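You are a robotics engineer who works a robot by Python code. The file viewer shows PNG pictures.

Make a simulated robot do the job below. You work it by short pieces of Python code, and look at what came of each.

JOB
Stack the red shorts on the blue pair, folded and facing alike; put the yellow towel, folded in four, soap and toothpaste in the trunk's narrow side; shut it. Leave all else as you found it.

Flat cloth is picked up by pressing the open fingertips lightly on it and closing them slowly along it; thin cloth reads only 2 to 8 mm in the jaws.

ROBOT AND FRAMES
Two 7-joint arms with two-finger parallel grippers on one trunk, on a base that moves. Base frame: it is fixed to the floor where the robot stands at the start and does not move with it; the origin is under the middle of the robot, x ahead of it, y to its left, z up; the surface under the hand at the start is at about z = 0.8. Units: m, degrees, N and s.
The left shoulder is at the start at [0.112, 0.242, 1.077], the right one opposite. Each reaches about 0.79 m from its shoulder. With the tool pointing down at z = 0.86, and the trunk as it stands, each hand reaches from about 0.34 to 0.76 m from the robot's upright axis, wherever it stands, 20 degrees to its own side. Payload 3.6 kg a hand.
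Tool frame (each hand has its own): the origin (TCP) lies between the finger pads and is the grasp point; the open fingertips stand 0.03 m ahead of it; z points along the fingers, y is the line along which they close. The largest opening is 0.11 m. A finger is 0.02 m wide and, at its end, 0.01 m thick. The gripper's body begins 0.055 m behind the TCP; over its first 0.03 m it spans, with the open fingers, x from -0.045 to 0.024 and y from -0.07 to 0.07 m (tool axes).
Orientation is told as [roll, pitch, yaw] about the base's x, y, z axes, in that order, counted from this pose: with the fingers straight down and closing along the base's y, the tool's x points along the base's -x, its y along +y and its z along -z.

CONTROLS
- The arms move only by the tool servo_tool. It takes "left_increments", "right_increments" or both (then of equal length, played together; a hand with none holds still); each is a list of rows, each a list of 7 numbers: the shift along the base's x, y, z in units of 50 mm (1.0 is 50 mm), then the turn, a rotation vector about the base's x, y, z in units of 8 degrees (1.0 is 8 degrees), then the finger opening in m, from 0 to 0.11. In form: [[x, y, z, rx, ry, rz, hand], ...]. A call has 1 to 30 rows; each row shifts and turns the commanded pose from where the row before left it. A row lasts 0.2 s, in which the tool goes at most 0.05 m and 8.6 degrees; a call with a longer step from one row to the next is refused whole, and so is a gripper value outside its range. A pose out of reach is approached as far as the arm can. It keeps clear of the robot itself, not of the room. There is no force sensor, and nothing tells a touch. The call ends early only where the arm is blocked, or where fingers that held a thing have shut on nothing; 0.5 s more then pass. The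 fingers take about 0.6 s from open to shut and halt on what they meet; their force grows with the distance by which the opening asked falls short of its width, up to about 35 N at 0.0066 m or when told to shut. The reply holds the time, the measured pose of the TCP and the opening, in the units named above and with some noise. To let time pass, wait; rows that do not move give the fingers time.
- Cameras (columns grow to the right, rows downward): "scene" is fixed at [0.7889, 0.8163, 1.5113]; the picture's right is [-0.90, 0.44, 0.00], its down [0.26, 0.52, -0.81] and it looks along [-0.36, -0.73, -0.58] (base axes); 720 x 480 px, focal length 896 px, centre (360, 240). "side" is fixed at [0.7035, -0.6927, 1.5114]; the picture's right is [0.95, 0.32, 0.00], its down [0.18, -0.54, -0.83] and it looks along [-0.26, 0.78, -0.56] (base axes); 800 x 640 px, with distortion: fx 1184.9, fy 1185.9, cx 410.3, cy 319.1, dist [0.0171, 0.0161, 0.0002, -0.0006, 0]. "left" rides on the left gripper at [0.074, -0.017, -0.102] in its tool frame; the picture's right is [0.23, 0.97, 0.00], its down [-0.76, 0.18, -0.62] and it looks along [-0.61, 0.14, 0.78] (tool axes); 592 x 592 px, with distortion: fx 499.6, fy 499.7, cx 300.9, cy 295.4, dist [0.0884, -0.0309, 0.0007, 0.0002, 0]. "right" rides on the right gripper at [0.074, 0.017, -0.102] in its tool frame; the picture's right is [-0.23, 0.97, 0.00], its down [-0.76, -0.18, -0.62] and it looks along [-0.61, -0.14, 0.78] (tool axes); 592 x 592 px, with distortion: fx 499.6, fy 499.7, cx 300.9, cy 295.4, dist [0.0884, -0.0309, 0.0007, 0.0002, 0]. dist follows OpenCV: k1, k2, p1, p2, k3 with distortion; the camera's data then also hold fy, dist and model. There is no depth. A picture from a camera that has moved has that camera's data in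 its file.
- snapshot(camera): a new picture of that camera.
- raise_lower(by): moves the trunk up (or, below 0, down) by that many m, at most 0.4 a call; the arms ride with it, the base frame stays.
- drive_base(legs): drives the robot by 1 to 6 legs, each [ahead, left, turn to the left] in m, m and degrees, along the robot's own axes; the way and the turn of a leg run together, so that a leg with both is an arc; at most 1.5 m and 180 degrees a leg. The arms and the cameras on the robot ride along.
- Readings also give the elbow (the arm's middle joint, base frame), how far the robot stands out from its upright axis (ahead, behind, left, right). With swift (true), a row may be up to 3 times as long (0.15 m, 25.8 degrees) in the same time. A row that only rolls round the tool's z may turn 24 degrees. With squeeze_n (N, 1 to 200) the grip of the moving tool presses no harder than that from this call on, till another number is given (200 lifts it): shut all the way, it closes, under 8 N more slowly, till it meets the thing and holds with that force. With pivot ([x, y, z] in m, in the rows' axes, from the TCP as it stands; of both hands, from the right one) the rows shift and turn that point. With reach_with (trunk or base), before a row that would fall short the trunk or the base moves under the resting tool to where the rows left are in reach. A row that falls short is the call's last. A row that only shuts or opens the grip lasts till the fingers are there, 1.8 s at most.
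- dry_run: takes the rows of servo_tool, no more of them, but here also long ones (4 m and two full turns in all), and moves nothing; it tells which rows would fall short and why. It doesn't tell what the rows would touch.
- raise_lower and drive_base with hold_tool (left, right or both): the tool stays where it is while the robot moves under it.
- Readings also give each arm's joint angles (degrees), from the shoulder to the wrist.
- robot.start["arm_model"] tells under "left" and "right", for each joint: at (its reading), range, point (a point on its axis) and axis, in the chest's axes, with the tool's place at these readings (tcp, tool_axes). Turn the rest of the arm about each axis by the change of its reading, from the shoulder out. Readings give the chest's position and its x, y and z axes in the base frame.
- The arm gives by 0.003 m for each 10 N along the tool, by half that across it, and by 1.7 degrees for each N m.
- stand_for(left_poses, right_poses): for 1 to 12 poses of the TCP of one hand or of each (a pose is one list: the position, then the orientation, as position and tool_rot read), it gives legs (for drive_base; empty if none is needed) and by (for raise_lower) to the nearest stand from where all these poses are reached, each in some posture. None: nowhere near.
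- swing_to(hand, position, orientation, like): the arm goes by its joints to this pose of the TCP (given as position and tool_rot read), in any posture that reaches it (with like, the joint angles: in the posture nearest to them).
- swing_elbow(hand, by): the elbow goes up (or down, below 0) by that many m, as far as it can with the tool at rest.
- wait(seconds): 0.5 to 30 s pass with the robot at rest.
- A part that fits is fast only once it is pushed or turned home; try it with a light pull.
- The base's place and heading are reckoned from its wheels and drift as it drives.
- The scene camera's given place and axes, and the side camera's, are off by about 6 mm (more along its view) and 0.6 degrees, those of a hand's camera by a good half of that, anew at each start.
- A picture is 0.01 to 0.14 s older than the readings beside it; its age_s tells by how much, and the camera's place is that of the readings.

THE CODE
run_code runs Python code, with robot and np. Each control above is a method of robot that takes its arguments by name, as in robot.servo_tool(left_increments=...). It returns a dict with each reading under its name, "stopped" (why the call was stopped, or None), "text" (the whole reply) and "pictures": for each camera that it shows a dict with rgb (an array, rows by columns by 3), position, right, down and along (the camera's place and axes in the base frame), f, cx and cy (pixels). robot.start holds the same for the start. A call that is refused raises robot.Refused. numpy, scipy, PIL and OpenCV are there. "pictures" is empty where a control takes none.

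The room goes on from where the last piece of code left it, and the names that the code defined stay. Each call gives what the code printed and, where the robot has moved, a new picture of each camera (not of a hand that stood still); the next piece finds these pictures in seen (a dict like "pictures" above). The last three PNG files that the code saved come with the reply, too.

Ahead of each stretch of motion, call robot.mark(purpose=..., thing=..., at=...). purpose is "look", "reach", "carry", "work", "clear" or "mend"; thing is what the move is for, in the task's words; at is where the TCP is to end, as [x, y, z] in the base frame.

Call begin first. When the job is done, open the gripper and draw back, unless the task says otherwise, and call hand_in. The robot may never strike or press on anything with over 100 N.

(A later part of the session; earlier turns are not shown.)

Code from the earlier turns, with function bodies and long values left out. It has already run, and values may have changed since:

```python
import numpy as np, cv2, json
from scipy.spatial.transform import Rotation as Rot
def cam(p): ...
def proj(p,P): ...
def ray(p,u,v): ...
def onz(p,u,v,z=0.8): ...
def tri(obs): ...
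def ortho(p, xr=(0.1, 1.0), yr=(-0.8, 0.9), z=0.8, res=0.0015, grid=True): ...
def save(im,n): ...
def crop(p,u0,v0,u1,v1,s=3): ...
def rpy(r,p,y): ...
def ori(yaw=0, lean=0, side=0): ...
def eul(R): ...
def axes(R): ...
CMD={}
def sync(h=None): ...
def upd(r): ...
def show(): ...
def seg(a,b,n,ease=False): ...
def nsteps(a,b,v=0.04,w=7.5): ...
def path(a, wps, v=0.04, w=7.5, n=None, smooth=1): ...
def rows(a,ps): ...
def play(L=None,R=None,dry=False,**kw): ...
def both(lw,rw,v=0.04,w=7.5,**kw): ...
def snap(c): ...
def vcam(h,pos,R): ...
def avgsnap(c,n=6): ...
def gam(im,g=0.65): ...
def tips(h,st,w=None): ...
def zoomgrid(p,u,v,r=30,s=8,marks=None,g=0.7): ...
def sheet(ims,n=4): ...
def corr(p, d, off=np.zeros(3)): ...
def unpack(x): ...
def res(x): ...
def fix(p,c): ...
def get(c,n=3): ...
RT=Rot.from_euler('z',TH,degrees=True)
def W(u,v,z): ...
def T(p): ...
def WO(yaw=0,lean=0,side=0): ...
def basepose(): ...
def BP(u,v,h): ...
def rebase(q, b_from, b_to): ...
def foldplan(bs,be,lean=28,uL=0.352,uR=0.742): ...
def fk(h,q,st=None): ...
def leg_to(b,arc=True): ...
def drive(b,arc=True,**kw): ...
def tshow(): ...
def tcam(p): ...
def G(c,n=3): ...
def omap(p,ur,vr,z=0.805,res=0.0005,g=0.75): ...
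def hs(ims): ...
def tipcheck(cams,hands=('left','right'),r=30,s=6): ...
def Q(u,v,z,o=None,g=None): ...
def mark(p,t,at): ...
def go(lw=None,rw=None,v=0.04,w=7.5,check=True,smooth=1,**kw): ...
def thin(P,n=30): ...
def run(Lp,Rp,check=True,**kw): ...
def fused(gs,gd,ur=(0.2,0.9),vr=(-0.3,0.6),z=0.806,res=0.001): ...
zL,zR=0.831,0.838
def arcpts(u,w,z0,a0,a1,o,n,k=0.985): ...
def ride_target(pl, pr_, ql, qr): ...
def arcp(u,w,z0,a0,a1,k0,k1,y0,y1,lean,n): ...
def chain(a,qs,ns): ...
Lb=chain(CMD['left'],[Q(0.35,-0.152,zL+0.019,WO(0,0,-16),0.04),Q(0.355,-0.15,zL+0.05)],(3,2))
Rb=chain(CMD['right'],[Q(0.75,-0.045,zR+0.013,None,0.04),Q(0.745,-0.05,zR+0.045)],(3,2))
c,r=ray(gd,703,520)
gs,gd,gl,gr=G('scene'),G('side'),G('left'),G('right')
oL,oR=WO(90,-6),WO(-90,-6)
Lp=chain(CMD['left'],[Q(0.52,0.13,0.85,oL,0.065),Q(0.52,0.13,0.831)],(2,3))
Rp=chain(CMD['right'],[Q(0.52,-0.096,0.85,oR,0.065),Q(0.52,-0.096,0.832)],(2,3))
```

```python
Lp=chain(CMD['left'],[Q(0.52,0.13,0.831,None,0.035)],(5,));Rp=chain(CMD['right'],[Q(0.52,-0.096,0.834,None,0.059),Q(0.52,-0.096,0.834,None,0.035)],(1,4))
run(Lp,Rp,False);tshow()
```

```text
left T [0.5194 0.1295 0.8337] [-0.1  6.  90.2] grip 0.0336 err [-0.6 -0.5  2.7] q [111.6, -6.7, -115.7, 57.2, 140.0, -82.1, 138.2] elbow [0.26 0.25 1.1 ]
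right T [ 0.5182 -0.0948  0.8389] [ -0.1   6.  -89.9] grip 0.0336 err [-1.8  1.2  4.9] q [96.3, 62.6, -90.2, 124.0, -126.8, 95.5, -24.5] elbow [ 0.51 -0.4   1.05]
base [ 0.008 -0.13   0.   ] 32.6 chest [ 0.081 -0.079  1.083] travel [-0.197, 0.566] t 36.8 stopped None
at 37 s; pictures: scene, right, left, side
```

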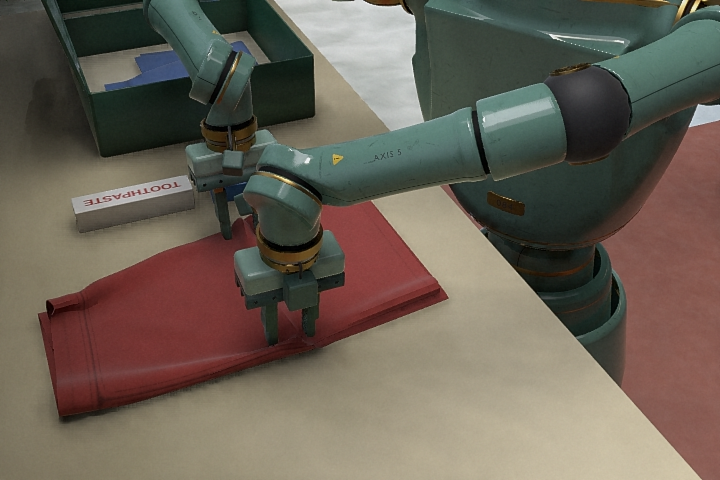

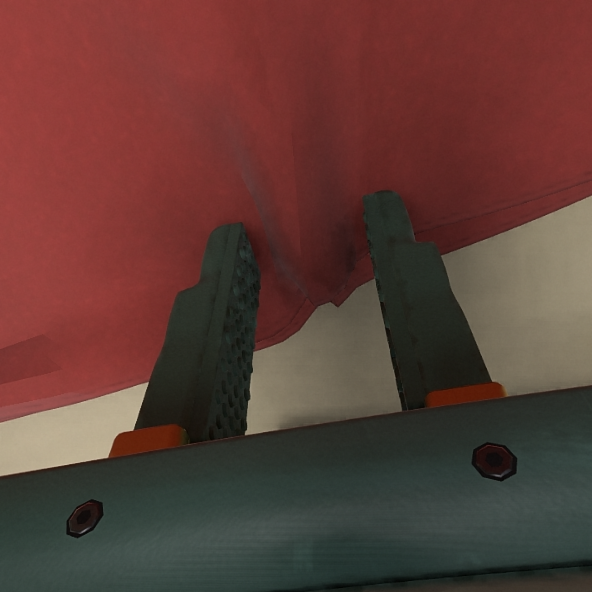

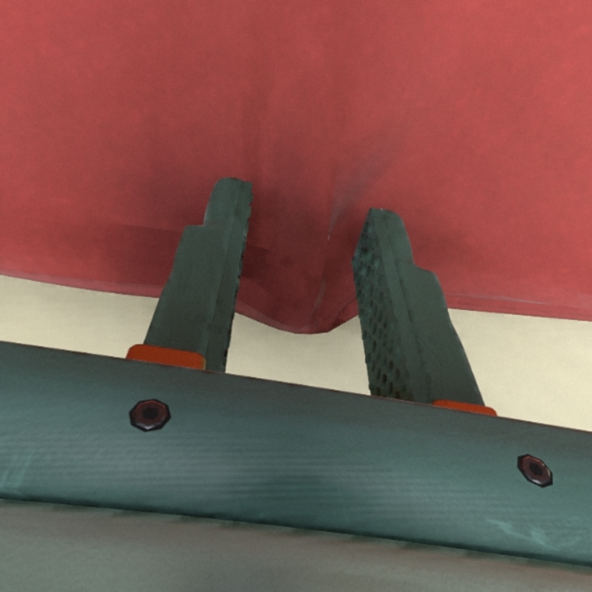

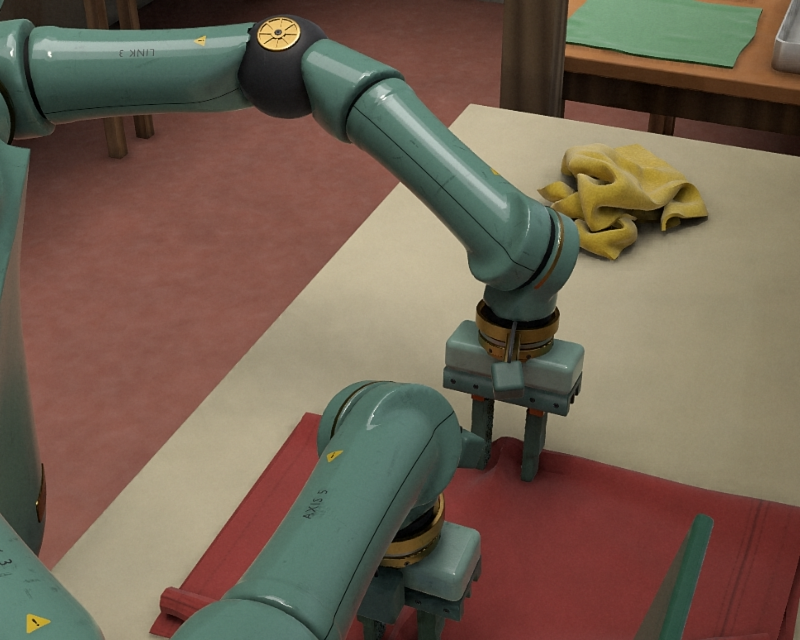

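```python
Lp=chain(CMD['left'],[(None,None,0.0),(None,None,0.0)],(6,1));Rp=chain(CMD['right'],[(None,None,0.0),(None,None,0.0)],(6,1))
run(Lp,Rp,False);tshow()
gs,gd,gl,gr=G('scene'),G('side'),G('left'),G('right');save(hs([omap(gs,(0.25,0.85),(-0.25,0.25),0.81,0.0008),gam(crop(gr,150,100,500,420,2))]),'o1.png')
```

```text
STOPPED clock: 38.4
left_position: [0.5265, 0.0979, 0.8343]
left_tool_rot: [-0.1, 6.0, 86.7]
left_grip_width: 0.0242
left_joint angles: [111.8, -6.6, -115.6, 57.5, 140.1, -82.2, 138.3]
left_elbow: [0.2729, 0.2319, 1.1029]
right_position: [0.512, -0.1265, 0.8394]
right_tool_rot: [-0.4, 6.3, -93.5]
right_grip_width: 0.0217
right_joint angles: [96.2, 62.9, -89.9, 124.0, -126.3, 95.3, -24.7]
right_elbow: [0.486, -0.4348, 1.053]
left joints allow a turn about the tool's z of: [330.0, -40.0]
right joints allow a turn about the tool's z of: [220.0, -150.0]
trunk travel left (down, up): [-0.196, 0.567]
robot x, y, heading: [-0.0004, -0.1301, 29.1]
stands out: [0.64, 0.29, 0.3, 0.57]
chest position: [0.0772, -0.0838, 1.0826]
chest axes: [[0.8436, 0.4721, -0.256], [-0.4884, 0.8726, -0.0001], [0.2233, 0.1251, 0.9667]]
stopped in row 2 (right hand): the held thing left the tool; the commanded pose is now the measured one
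left T [0.5195 0.1299 0.8343] [-0.1  6.  90.2] grip 0.0242 err [0. 0. 0.] q [111.8, -6.6, -115.6, 57.5, 140.1, -82.2, 138.3] elbow [0.26 0.25 1.1 ]
right T [ 0.5188 -0.095   0.8394] [ -0.4   6.3 -90. ] grip 0.0217 err [0. 0. 0.] q [96.2, 62.9, -89.9, 124.0, -126.3, 95.3, -24.7] elbow [ 0.51 -0.4   1.05]
base [ 0.008 -0.13   0.   ] 32.6 chest [ 0.082 -0.079  1.083] travel [-0.196, 0.567] t 38.4 stopped stopped in row 2 (right hand): the held thing left the tool; the commanded pose is now the measured one
at 39 s; pictures: scene, right, left, side, o1.png
```

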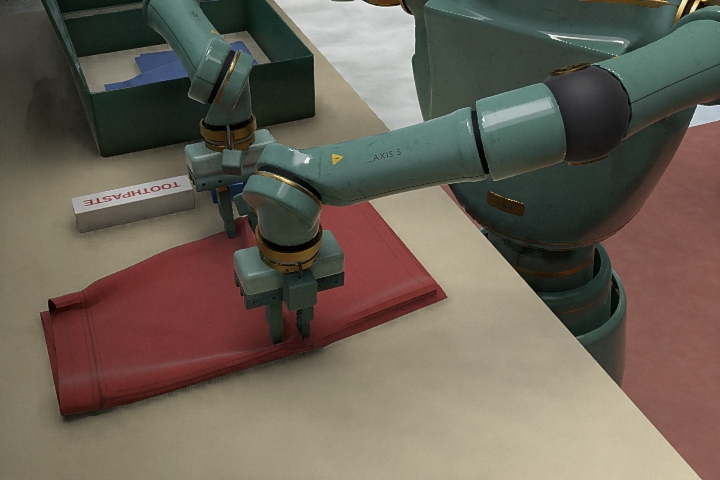

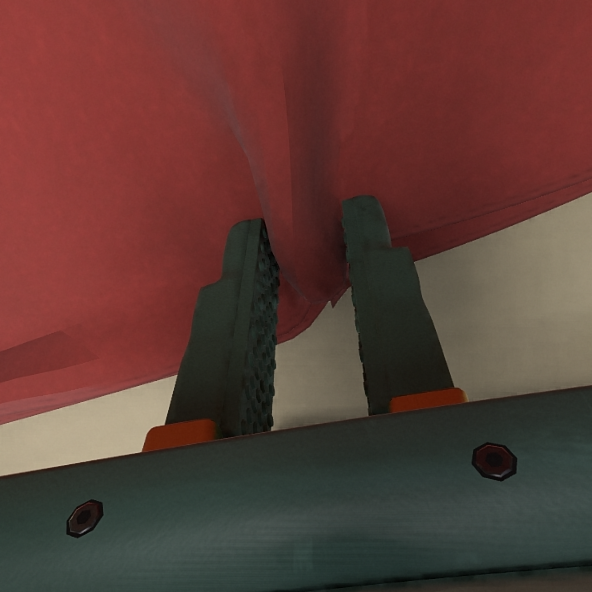

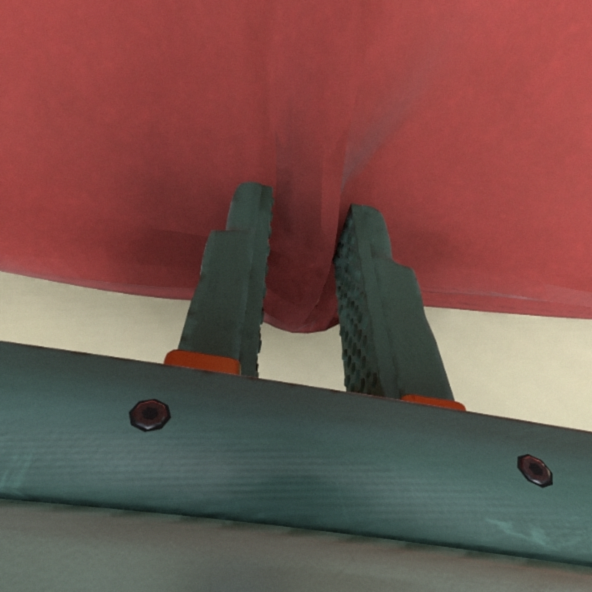

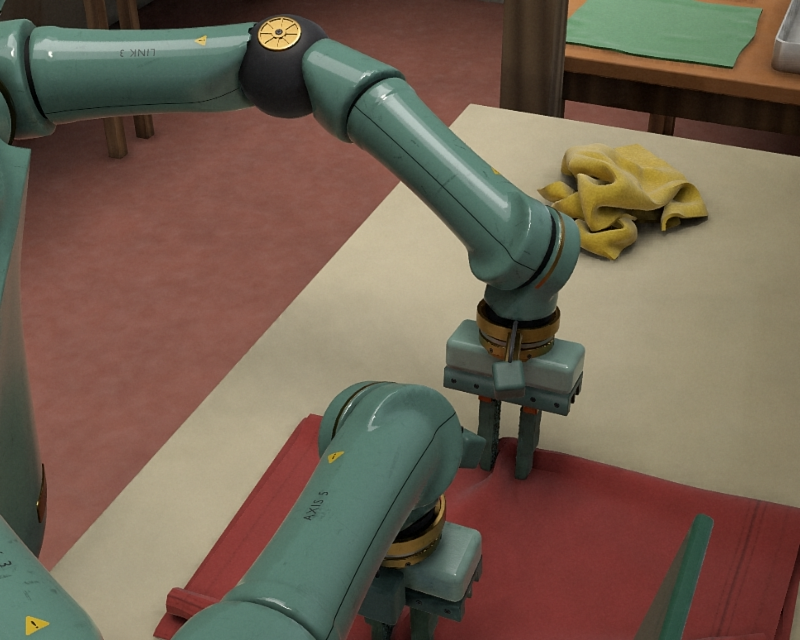

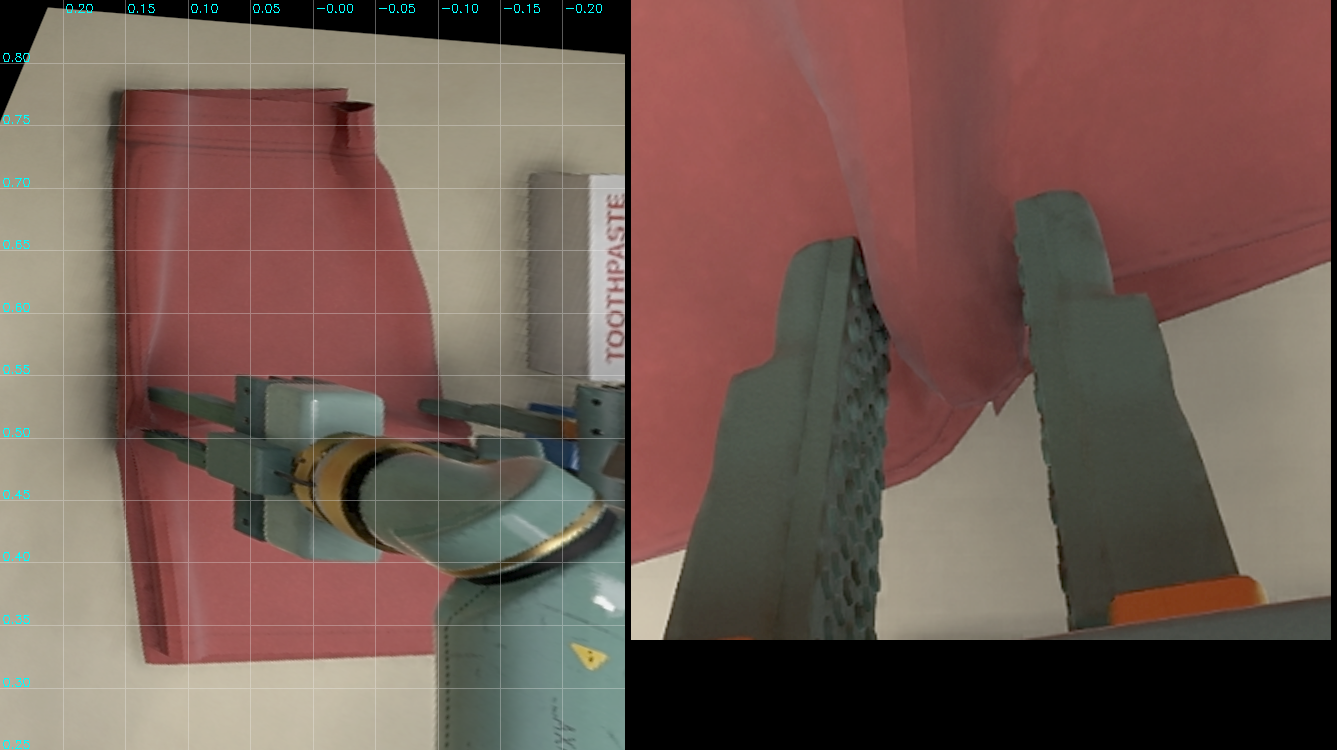

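```python
CMD['left'][2]=0.024;CMD['right'][2]=0.022
Lp=chain(CMD['left'],[Q(0.52,0.13,0.832,oL,0.018),(None,None,0.0),(None,None,0.0)],(1,2,2));Rp=chain(CMD['right'],[Q(0.519,-0.0955,0.836,oR,0.016),(None,None,0.0),(None,None,0.0)],(1,2,2))
run(Lp,Rp,False);tshow()
```

```text
left T [0.52   0.1298 0.8338] [-0.2  6.  90.2] grip 0.0097 err [ 0.  -0.2  1.8] q [111.4, -6.8, -115.5, 56.9, 140.0, -82.3, 138.1] elbow [0.26 0.25 1.1 ]
right T [ 0.5193 -0.0951  0.8387] [  0.1   6.4 -89.9] grip 0.0089 err [0.3 0.4 2.7] q [96.1, 62.9, -90.0, 124.1, -126.9, 95.1, -24.5] elbow [ 0.51 -0.4   1.05]
base [ 0.008 -0.13   0.   ] 32.6 chest [ 0.081 -0.079  1.083] travel [-0.196, 0.567] t 44.9 stopped None
at 45 s; pictures: scene, right, left, side
```

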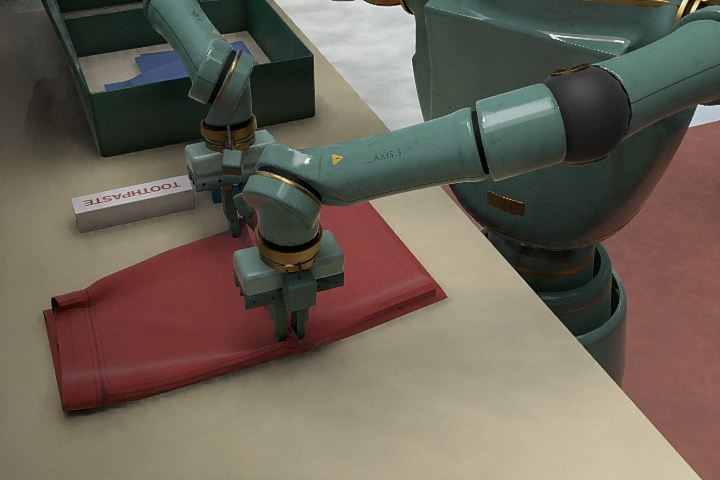

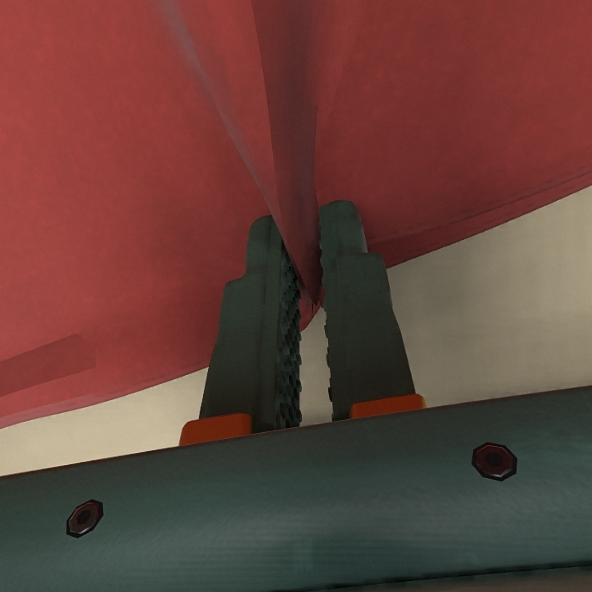

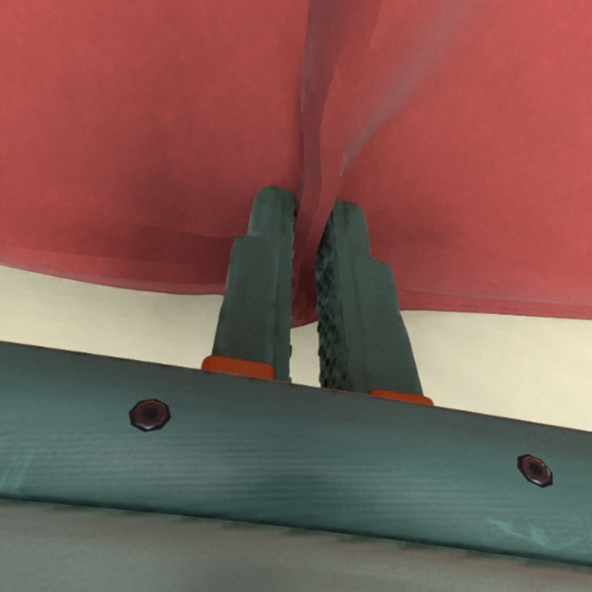

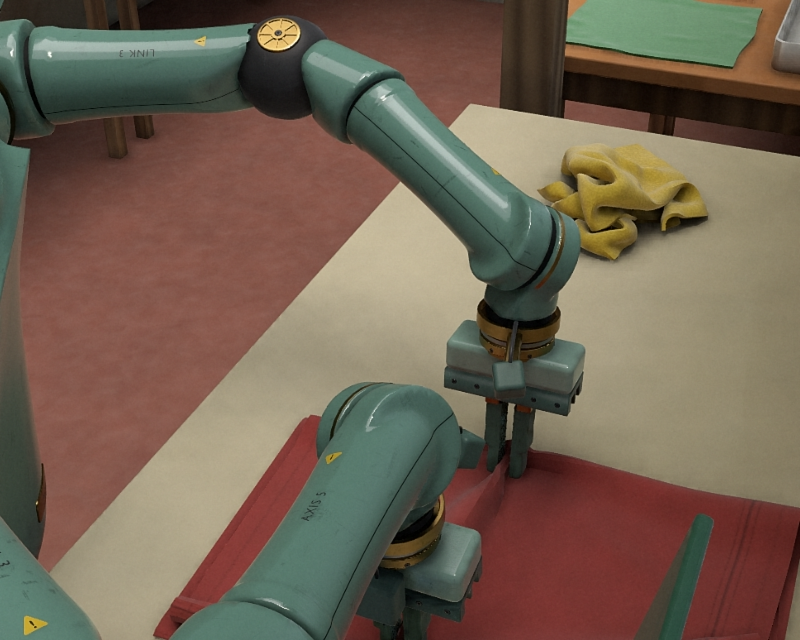

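```python
mark('carry','red shorts',W(0.52,-0.096,0.955))
go([Q(0.52,0.13,0.95)],[Q(0.52,-0.096,0.955)],v=0.025);tshow()
```

```text
left T [0.5203 0.1303 0.9484] [ 0.   6.  90.1] grip 0.008 err [ 0.3  0.3 -1.6] q [121.5, -5.1, -107.8, 57.0, 149.6, -97.3, 144.4] elbow [0.25 0.25 1.16]
right T [ 0.5211 -0.0954  0.9539] [ -0.3   6.1 -89.8] grip 0.0086 err [ 1.1  0.6 -1.1] q [110.8, 62.5, -83.8, 123.2, -118.2, 112.3, -32.7] elbow [ 0.51 -0.4   1.1 ]
base [ 0.008 -0.13   0.   ] 32.6 chest [ 0.083 -0.078  1.083] travel [-0.196, 0.567] t 46.4 stopped None
at 46 s; pictures: scene, right, left, side
```

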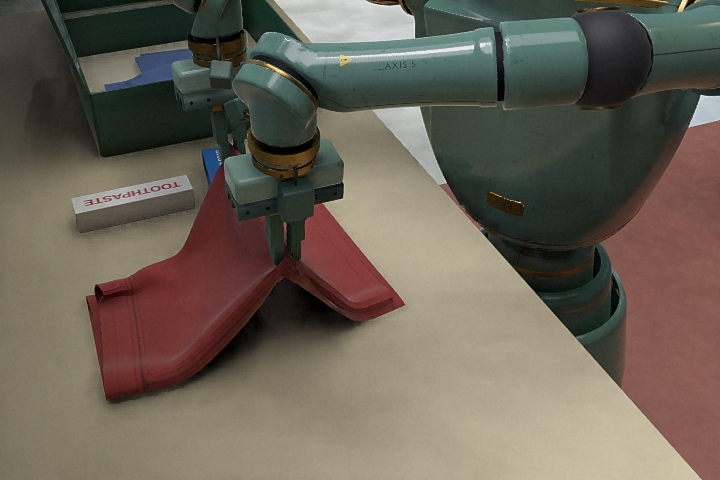

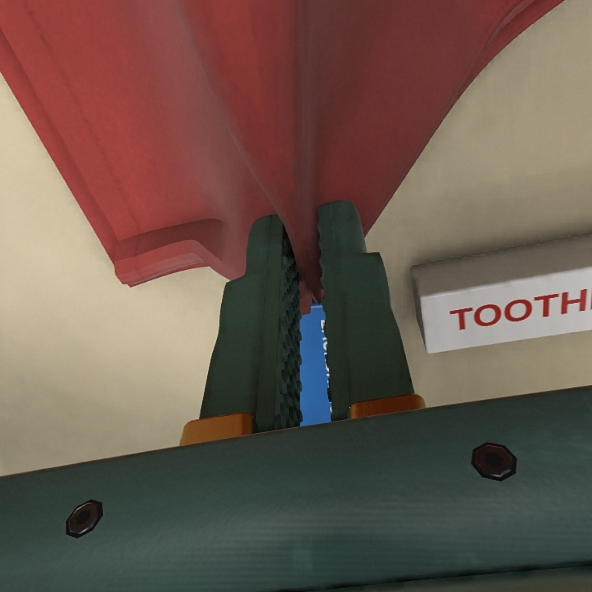

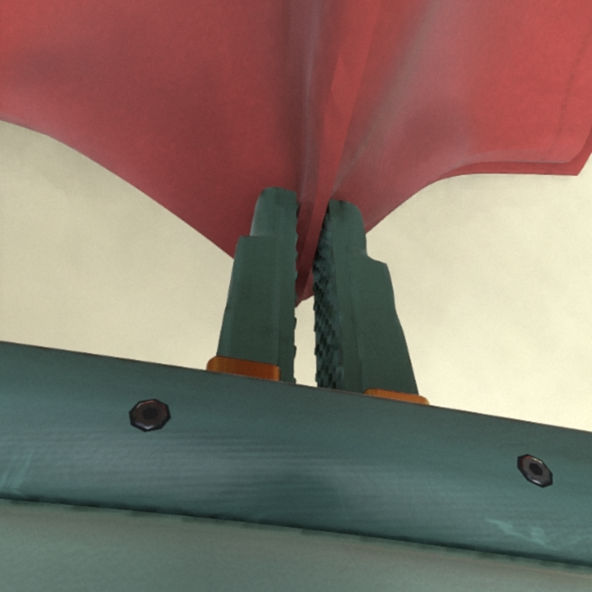

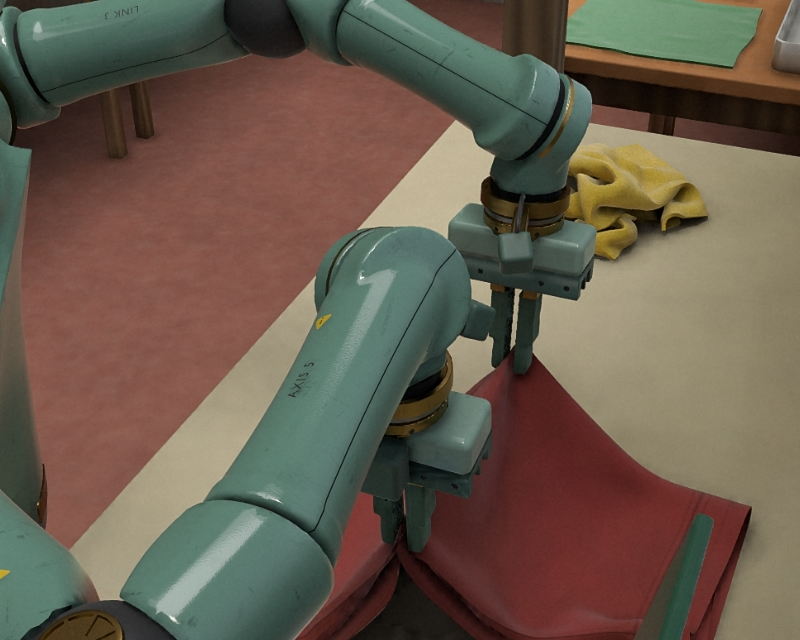

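```python
def tilt(t): return Rot.from_euler('y',-t,degrees=True)
def pair(u,vm,z,t,sep=0.226,ln=-6,dz=0.005,g=0.0):
    return [W(u,vm+sep/2,z),RT*tilt(t)*ori(90,ln),g],[W(u,vm-sep/2,z+dz),RT*tilt(t)*ori(-90,ln),g]
BT=BP(0.0,-0.538,0);cur=basepose()
def rb(pq,b=None): return [rebase(q,b or BT,basepose()) for q in pq]
for t0,uc in((0,0.48),(20,0.48),(30,0.5),(35,0.52)):
    up=[[W(0.52,0.13,1.10),RT*tilt(t0/2)*ori(90,-6),0],[W(0.52,-0.096,1.105),RT*tilt(t0/2)*ori(-90,-6),0]]
    seq=[up,rb(pair(uc,-0.538,1.21,t0)),rb(pair(0.59,-0.538,1.17,t0)),rb(pair(0.59,-0.538,1.10,t0)),rb(pair(0.48,-0.538,0.98,t0/2)),rb(pair(0.37,-0.538,0.87,0))]
    Lp=chain(CMD['left'],[s[0] for s in seq],(3,4,2,2,3,3));Rp=chain(CMD['right'],[s[1] for s in seq],(3,4,2,2,3,3))
    print(t0,play(Lp,Rp,dry=True)['text'])
```

```text
0 left hand would fall short: row 5, 6, 7, 8, 9, 10, 17 (row 5: joint 5, 7 at its end (1 is at the shoulder); short by 0.047 m and 7.0 degrees; another posture of the arm reaches the last pose; with reach_with the robot looks for a place from which the rows are in reach)
20 left hand would fall short: row 7, 17 (row 7: joint 1, 7 at its end (1 is at the shoulder); short by 0.006 m and 1.0 degrees; another posture of the arm reaches the last pose; with reach_with the robot looks for a place from which the rows are in reach)
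30 left hand would fall short: row 7, 17 (row 7: joint 1, 7 at its end (1 is at the shoulder); short by 0.008 m and 2.0 degrees; another posture of the arm reaches the last pose; with reach_with the robot looks for a place from which the rows are in reach)
35 left hand would fall short: row 17 (row 17: joint 3, 7 at its end (1 is at the shoulder); short by 0.045 m and 5.0 degrees; another posture of the arm reaches the last pose; with reach_with the robot looks for a place from which the rows are in reach)
at 47 s; pictures: scene, side
```

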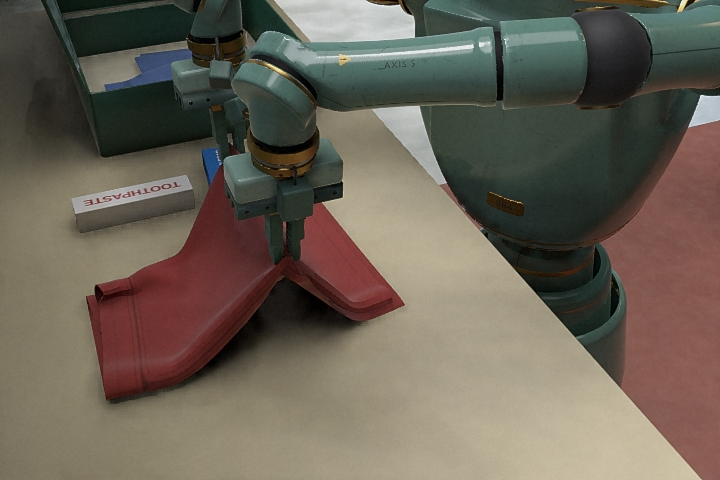

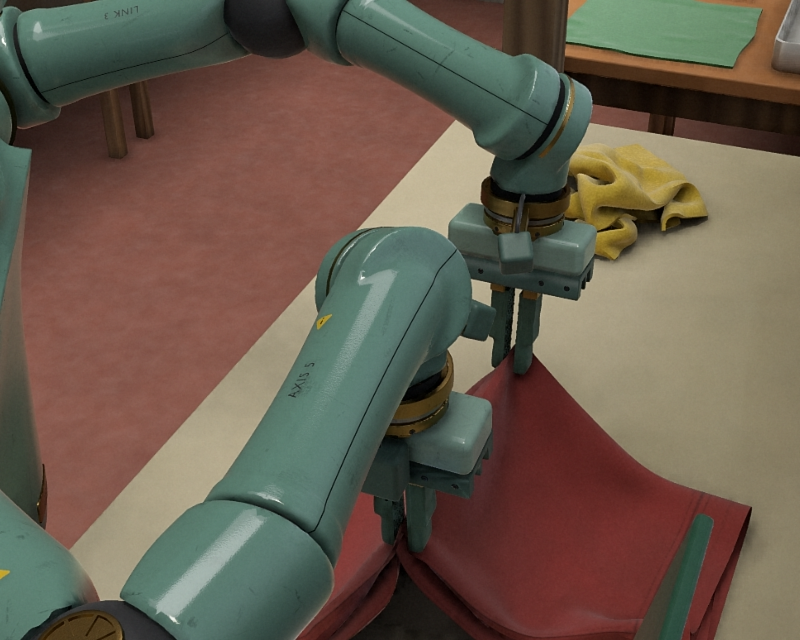

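```python
def pair(u,vm,z,t,sep=0.226,ln=-6,dz=0.005,g=0.0,yl=90):
    return [W(u,vm+sep/2,z),RT*tilt(t)*ori(yl,ln),g],[W(u,vm-sep/2,z+dz),RT*tilt(t)*ori(-90,ln),g]
for bb,yl in (((0,-0.6,12),90),((0,-0.6,18),90),((-0.02,-0.62,18),85),((0,-0.58,12),80)):
  BT=BP(*bb)
  for t0,uc in((25,0.5),(35,0.52)):
    up=[[W(0.52,0.13,1.10),RT*tilt(t0/2)*ori(90,-6),0],[W(0.52,-0.096,1.105),RT*tilt(t0/2)*ori(-90,-6),0]]
    seq=[up]+[rb(pair(u,-0.538,z,t,yl=yl)) for u,z,t in((uc,1.21,t0),(0.59,1.17,t0),(0.59,1.10,t0),(0.48,0.98,t0/2),(0.37,0.87,0))]
    Lp=chain(CMD['left'],[s[0] for s in seq],(3,4,2,2,3,3));Rp=chain(CMD['right'],[s[1] for s in seq],(3,4,2,2,3,3))
    print(bb,yl,t0,play(Lp,Rp,dry=True)['text'][:170])
```

```text
(0, -0.6, 12) 90 25 every row is in reach
(0, -0.6, 12) 90 35 every row is in reach
(0, -0.6, 18) 90 25 right hand would fall short: row 17 (row 17: joint 4 at its end (1 is at the shoulder); short by 0.036 m and 3.0 degrees; the last pose is in reach with the trunk moved b
(0, -0.6, 18) 90 35 right hand would fall short: row 17 (row 17: joint 4 at its end (1 is at the shoulder); short by 0.045 m and 5.0 degrees; the last pose is in reach with the trunk moved b
(-0.02, -0.62, 18) 85 25 every row is in reach
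(-0.02, -0.62, 18) 85 35 every row is in reach
(0, -0.58, 12) 80 25 every row is in reach
(0, -0.58, 12) 80 35 every row is in reach
at 47 s; pictures: scene, side
```

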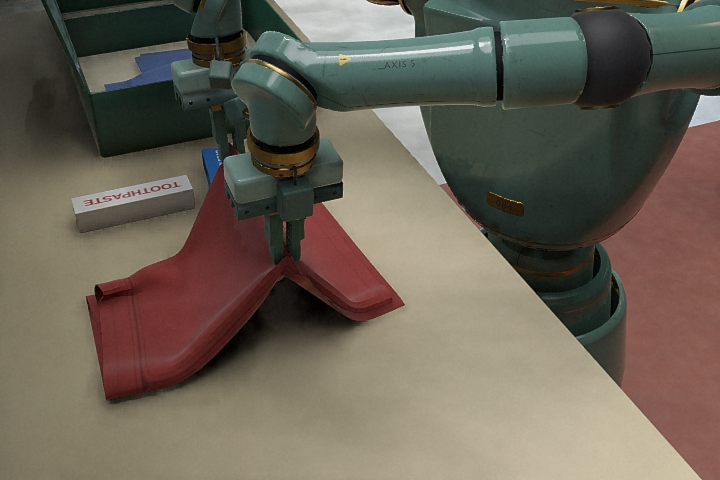

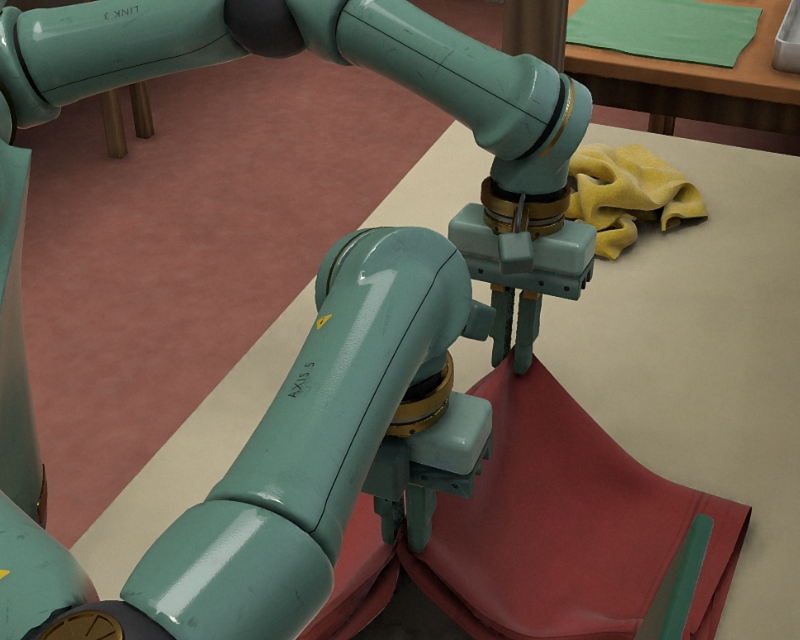

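```python
BT=BP(-0.015,-0.605,12)
up=[[W(0.52,0.13,1.11),RT*tilt(12)*ori(90,-6),0],[W(0.52,-0.096,1.115),RT*tilt(12)*ori(-90,-6),0]]
car=rb(pair(0.49,-0.538,1.215,25))
mark('carry','red shorts',W(0.49,-0.65,1.215))
go([up[0],car[0]],[up[1],car[1]],v=0.03,w=6);tshow()
```

```text
left T [0.4173 0.2162 1.2133] [-24.9   5.4 107.9] grip 0.008 err [ 0.4 -0.1 -1.7] q [155.2, 22.6, -103.6, 84.3, 150.4, -97.1, 166.4] elbow [0.08 0.32 1.3 ]
right T [0.4973 0.0049 1.2178] [ 25.1   5.2 -66.9] grip 0.008 err [ 0.9  0.1 -2.2] q [145.8, 35.3, -82.3, 98.7, -121.7, 130.4, -60.1] elbow [ 0.48 -0.29  1.26]
base [ 0.008 -0.13   0.   ] 32.6 chest [ 0.082 -0.079  1.084] travel [-0.196, 0.567] t 49.6 stopped None
at 50 s; pictures: scene, right, left, side
```

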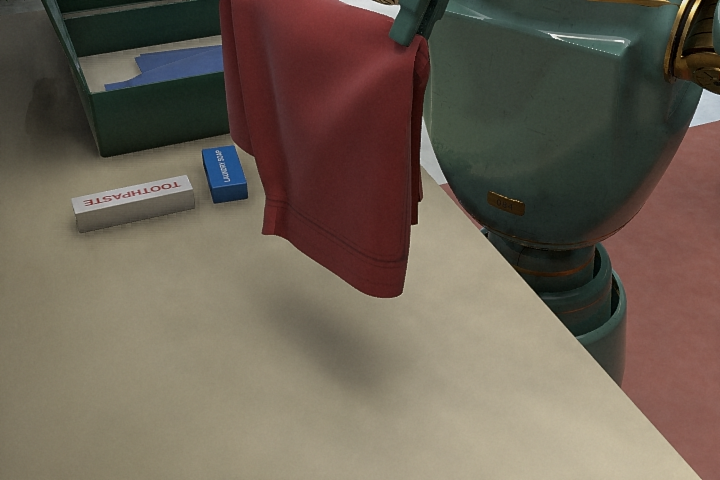

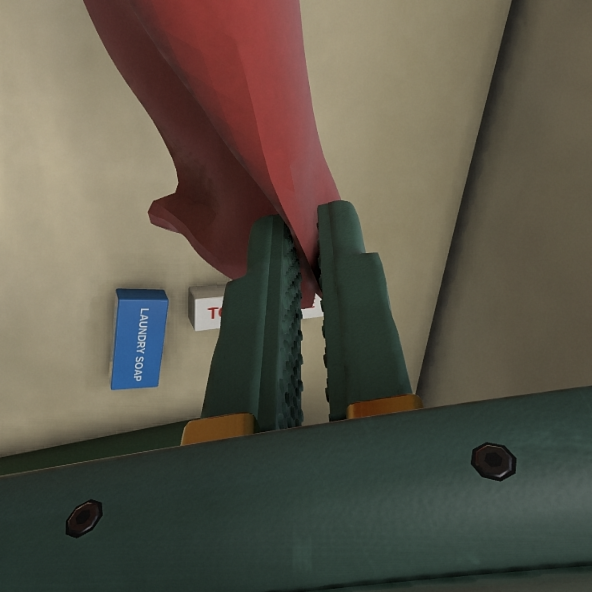

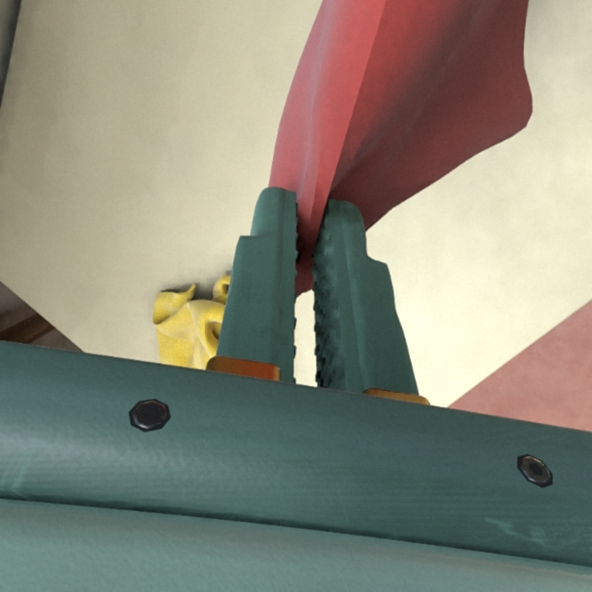

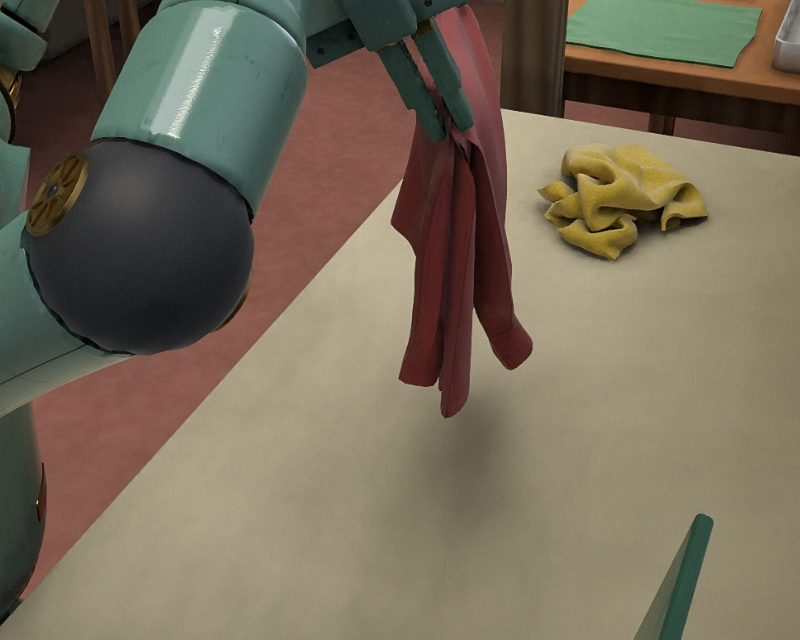

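```python
gs,gd=G('scene'),G('side')
a=tri([(gs,264,234),(gd,515,368)]);b=tri([(gs,264,234),(gd,450,415)]);print(a,b)
c,r=ray(gs,385,297);print([(c+r*(v-c[1])/r[1]).round(3) for v in(0.2,0.23,0.25)])
print('hem corner',tri([(gs,232,146),(gd,450,415)]),tri([(gs,232,146),(gd,402,380)]))
```

```text
(array([0.53062484, 0.09802464, 0.94016203]), [0.0015, 0.0015]) (array([0.5051547 , 0.05070942, 0.9102877 ]), [0.0153, 0.0153])
[array([0.433, 0.2  , 0.898]), array([0.447, 0.23 , 0.925]), array([0.456, 0.25 , 0.944])]
hem corner (array([ 0.52375244, -0.02880604,  0.98175193]), [0.0045, 0.0045]) (array([ 0.50538587, -0.02670474,  0.99262505]), [0.0256, 0.0256])
at 52 s; pictures: none, as the robot has not moved
```

```python
drive(BT);tshow()
gs,gl,gr=G('scene'),G('left'),G('right')
save(hs([omap(gl,(0.2,0.8),(-0.85,-0.25),0.815,0.001),omap(gr,(0.2,0.8),(-1.05,-0.45),0.815,0.001)]),'o1.png')
```

```text
leg [ -0.202  -0.433 -20.6  ] now [-0.0235 -0.5954  0.    ] 11.8 wanted [-0.015 -0.605  0.   ] 12.0 None
left T [ 0.4889 -0.424   1.2136] [-24.9   5.4  86.7] grip 0.0083 err [0. 0. 0.] q [155.2, 22.5, -103.6, 84.1, 150.5, -97.1, 166.3] elbow [ 0.21 -0.21  1.3 ]
right T [ 0.4871 -0.6499  1.2178] [ 25.1   5.3 -88. ] grip 0.0079 err [0. 0. 0.] q [145.8, 35.3, -82.3, 98.7, -121.7, 130.3, -60.0] elbow [ 0.37 -0.92  1.26]
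base [-0.023 -0.595  0.   ] 11.8 chest [ 0.07  -0.578  1.084] travel [-0.197, 0.566] t 56.4 stopped None
at 57 s; pictures: scene, right, left, side, o1.png
```

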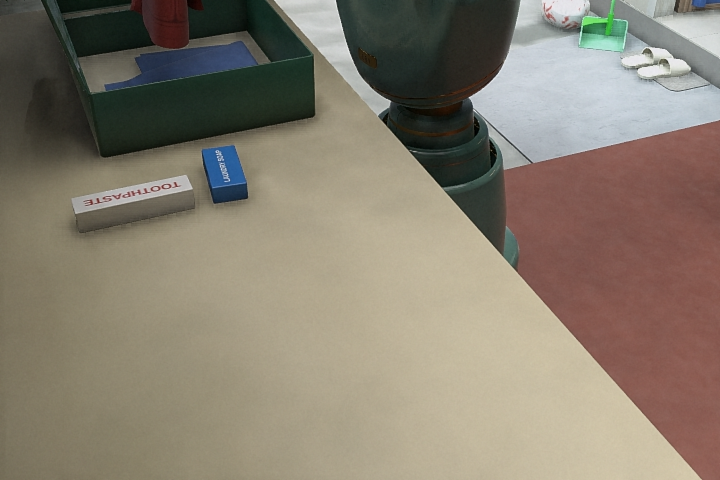

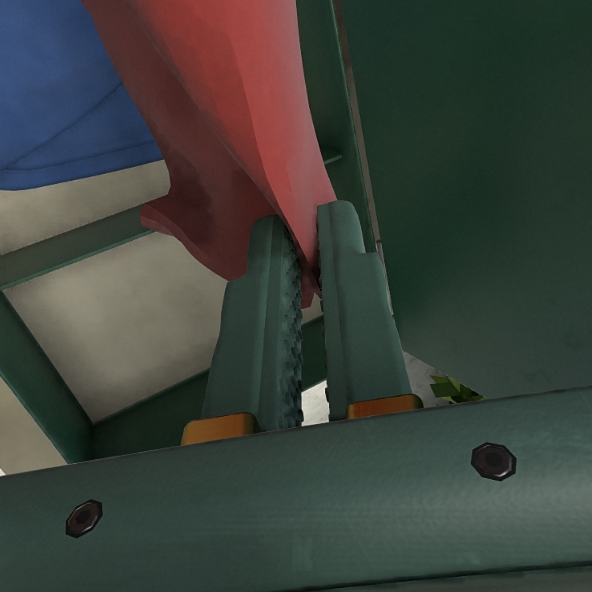

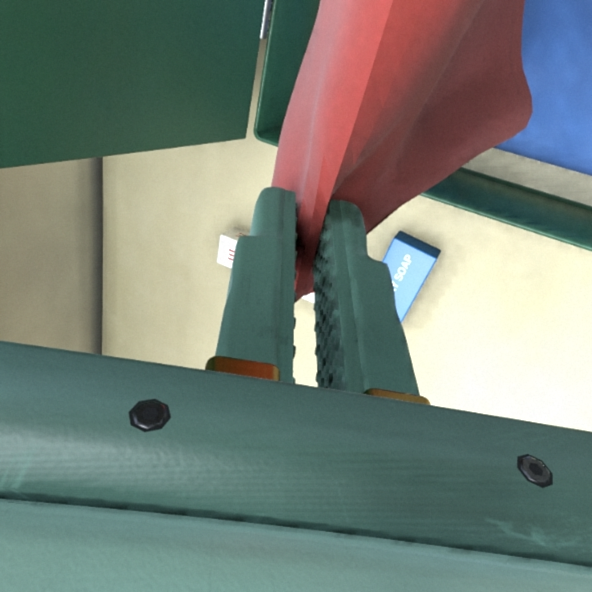

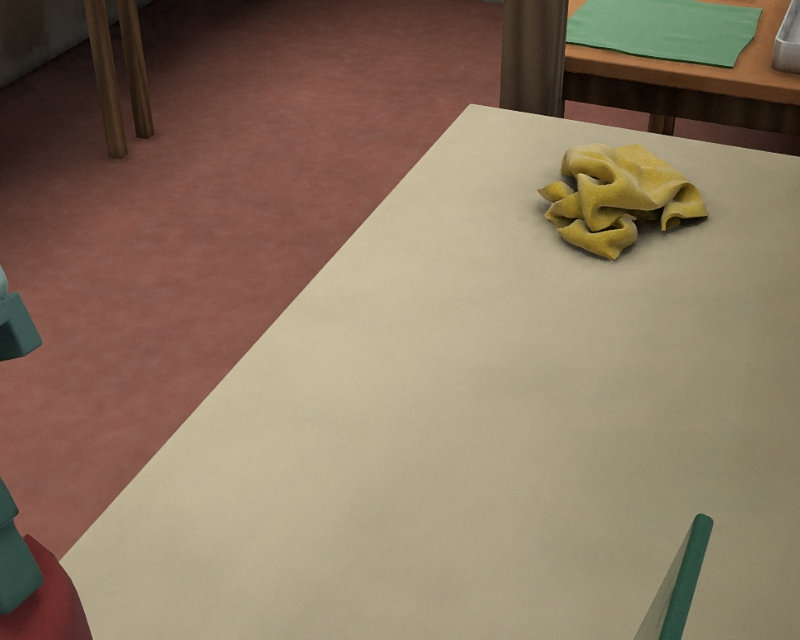

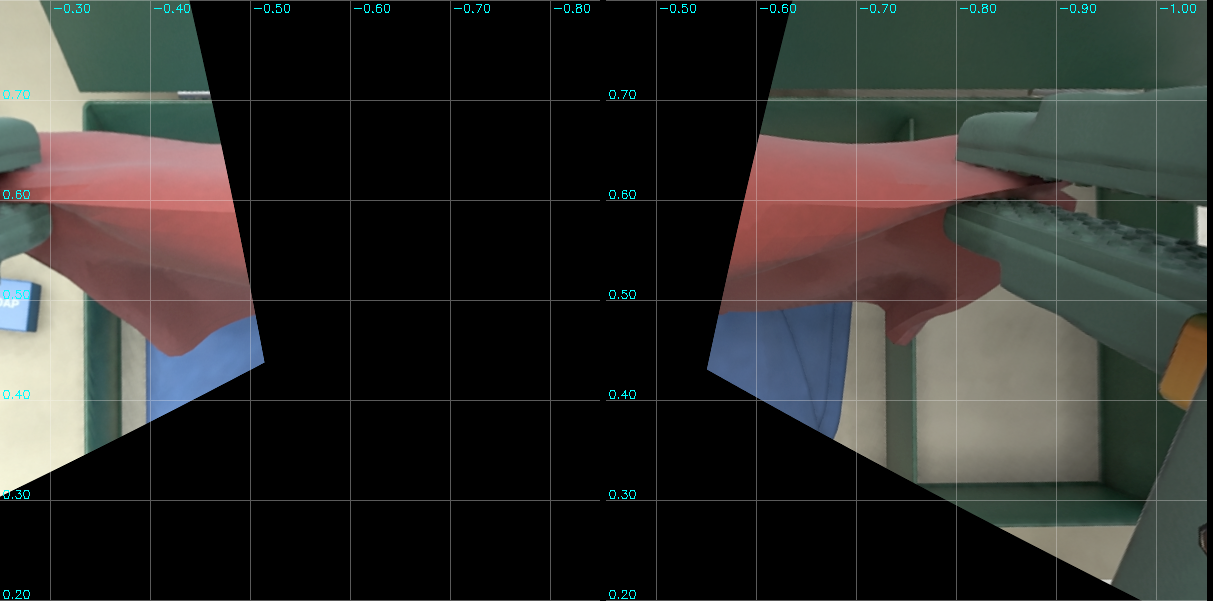

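```python
VM=-0.538
mark('carry','red shorts onto the blue pair',W(0.365,VM-0.113,0.875))
seq=[pair(0.55,VM,1.19,25),pair(0.572,VM,1.13,25),pair(0.57,VM,1.10,25),pair(0.535,VM,1.055,22)]
go([s[0] for s in seq],[s[1] for s in seq],v=0.02,w=5);tshow()
gs=G('scene');save(gam(crop(gs,30,0,330,170,4)),'c1.png')
```

```text
left T [ 0.5345 -0.4247  1.0551] [-22.    5.6  87.8] grip 0.0082 err [-0.5  0.3  0.1] q [139.2, 22.8, -108.7, 93.1, 129.6, -79.5, 166.9] elbow [ 0.27 -0.19  1.24]
right T [ 0.5346 -0.65    1.0599] [ 22.3   5.6 -87.6] grip 0.0079 err [-0.4  1.  -0.1] q [124.6, 41.8, -84.5, 111.2, -127.5, 113.1, -47.2] elbow [ 0.41 -0.95  1.17]
base [-0.023 -0.595  0.   ] 11.8 chest [ 0.07  -0.578  1.084] travel [-0.197, 0.566] t 59.5 stopped None
at 60 s; pictures: scene, right, left, side, c1.png
```

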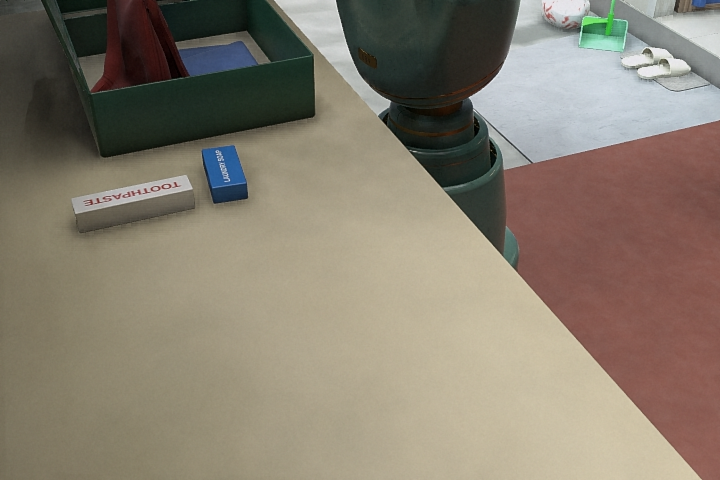

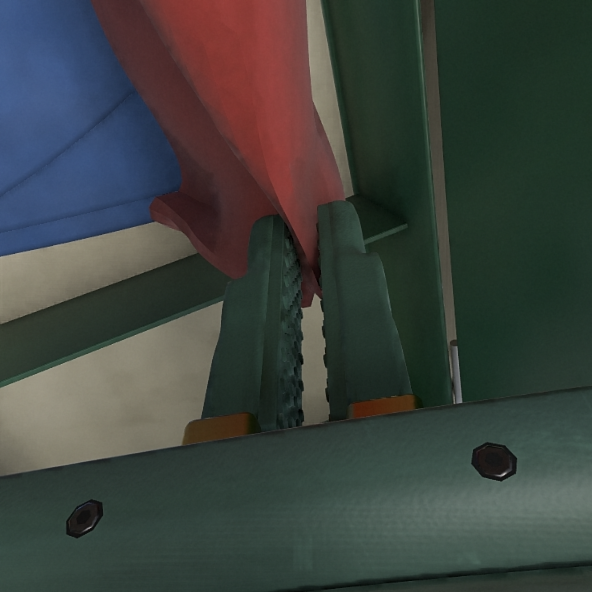

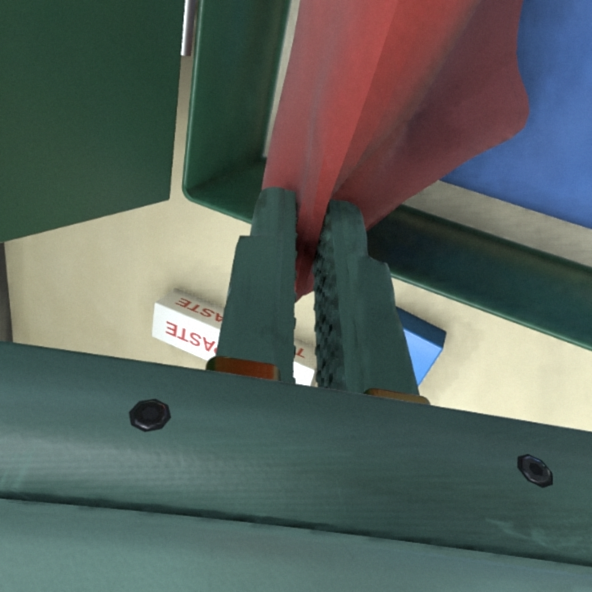

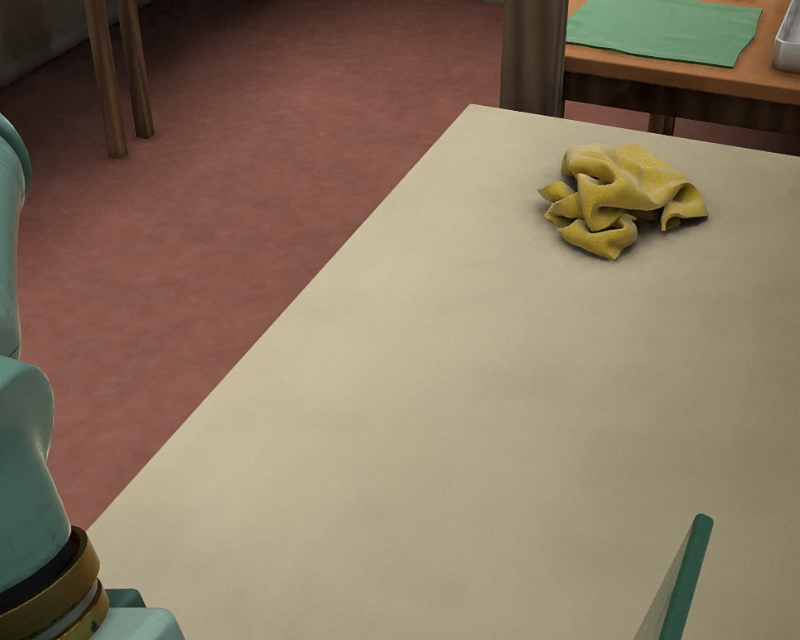

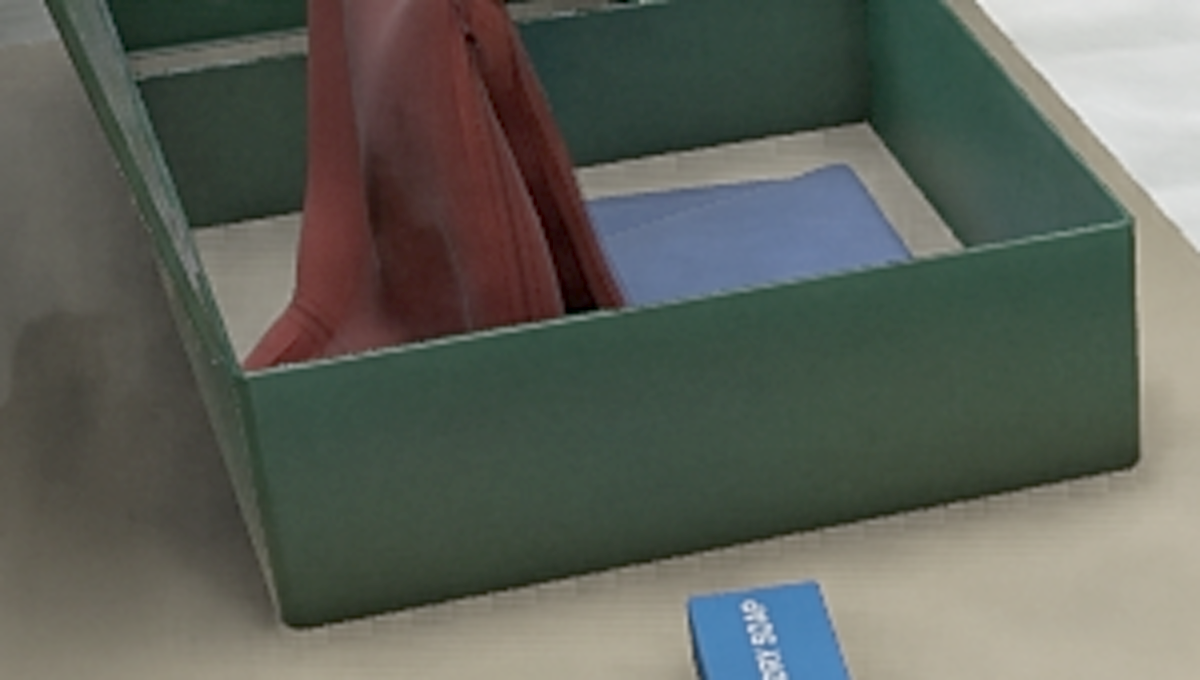

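```python
gs,gl,gr=G('scene'),G('left'),G('right')
c,r=ray(gl,530,115)
for z in(0.82,0.84,0.86,0.88,0.9):
    P=c+r*(z-c[2])/r[2];print(z,P.round(3),proj(gs,P).round(0))
c,r=ray(gr,152,212)
for z in(0.82,0.84,0.86):
    P=c+r*(z-c[2])/r[2];print('R',z,P.round(3),proj(gs,P).round(0))
save(hs([gam(crop(gl,230,0,592,300,2),0.7),gam(crop(gr,50,0,400,330,2),0.55)]),'c1.png')
save(gam(crop(avgsnap('scene',8),80,0,220,110,7),0.5),'c2.png')
```

```text
0.82 [ 0.483 -0.449  0.82 ] [[195. 105.]]
0.84 [ 0.485 -0.451  0.84 ] [[193.  94.]]
0.86 [ 0.486 -0.454  0.86 ] [[190.  82.]]
0.88 [ 0.488 -0.456  0.88 ] [[187.  70.]]
0.9 [ 0.49  -0.458  0.9  ] [[184.  58.]]
R 0.82 [ 0.502 -0.691  0.82 ] [[152.  49.]]
R 0.84 [ 0.503 -0.684  0.84 ] [[151.  40.]]
R 0.86 [ 0.503 -0.678  0.86 ] [[150.  31.]]
at 61 s; pictures: c1.png, c2.png
```

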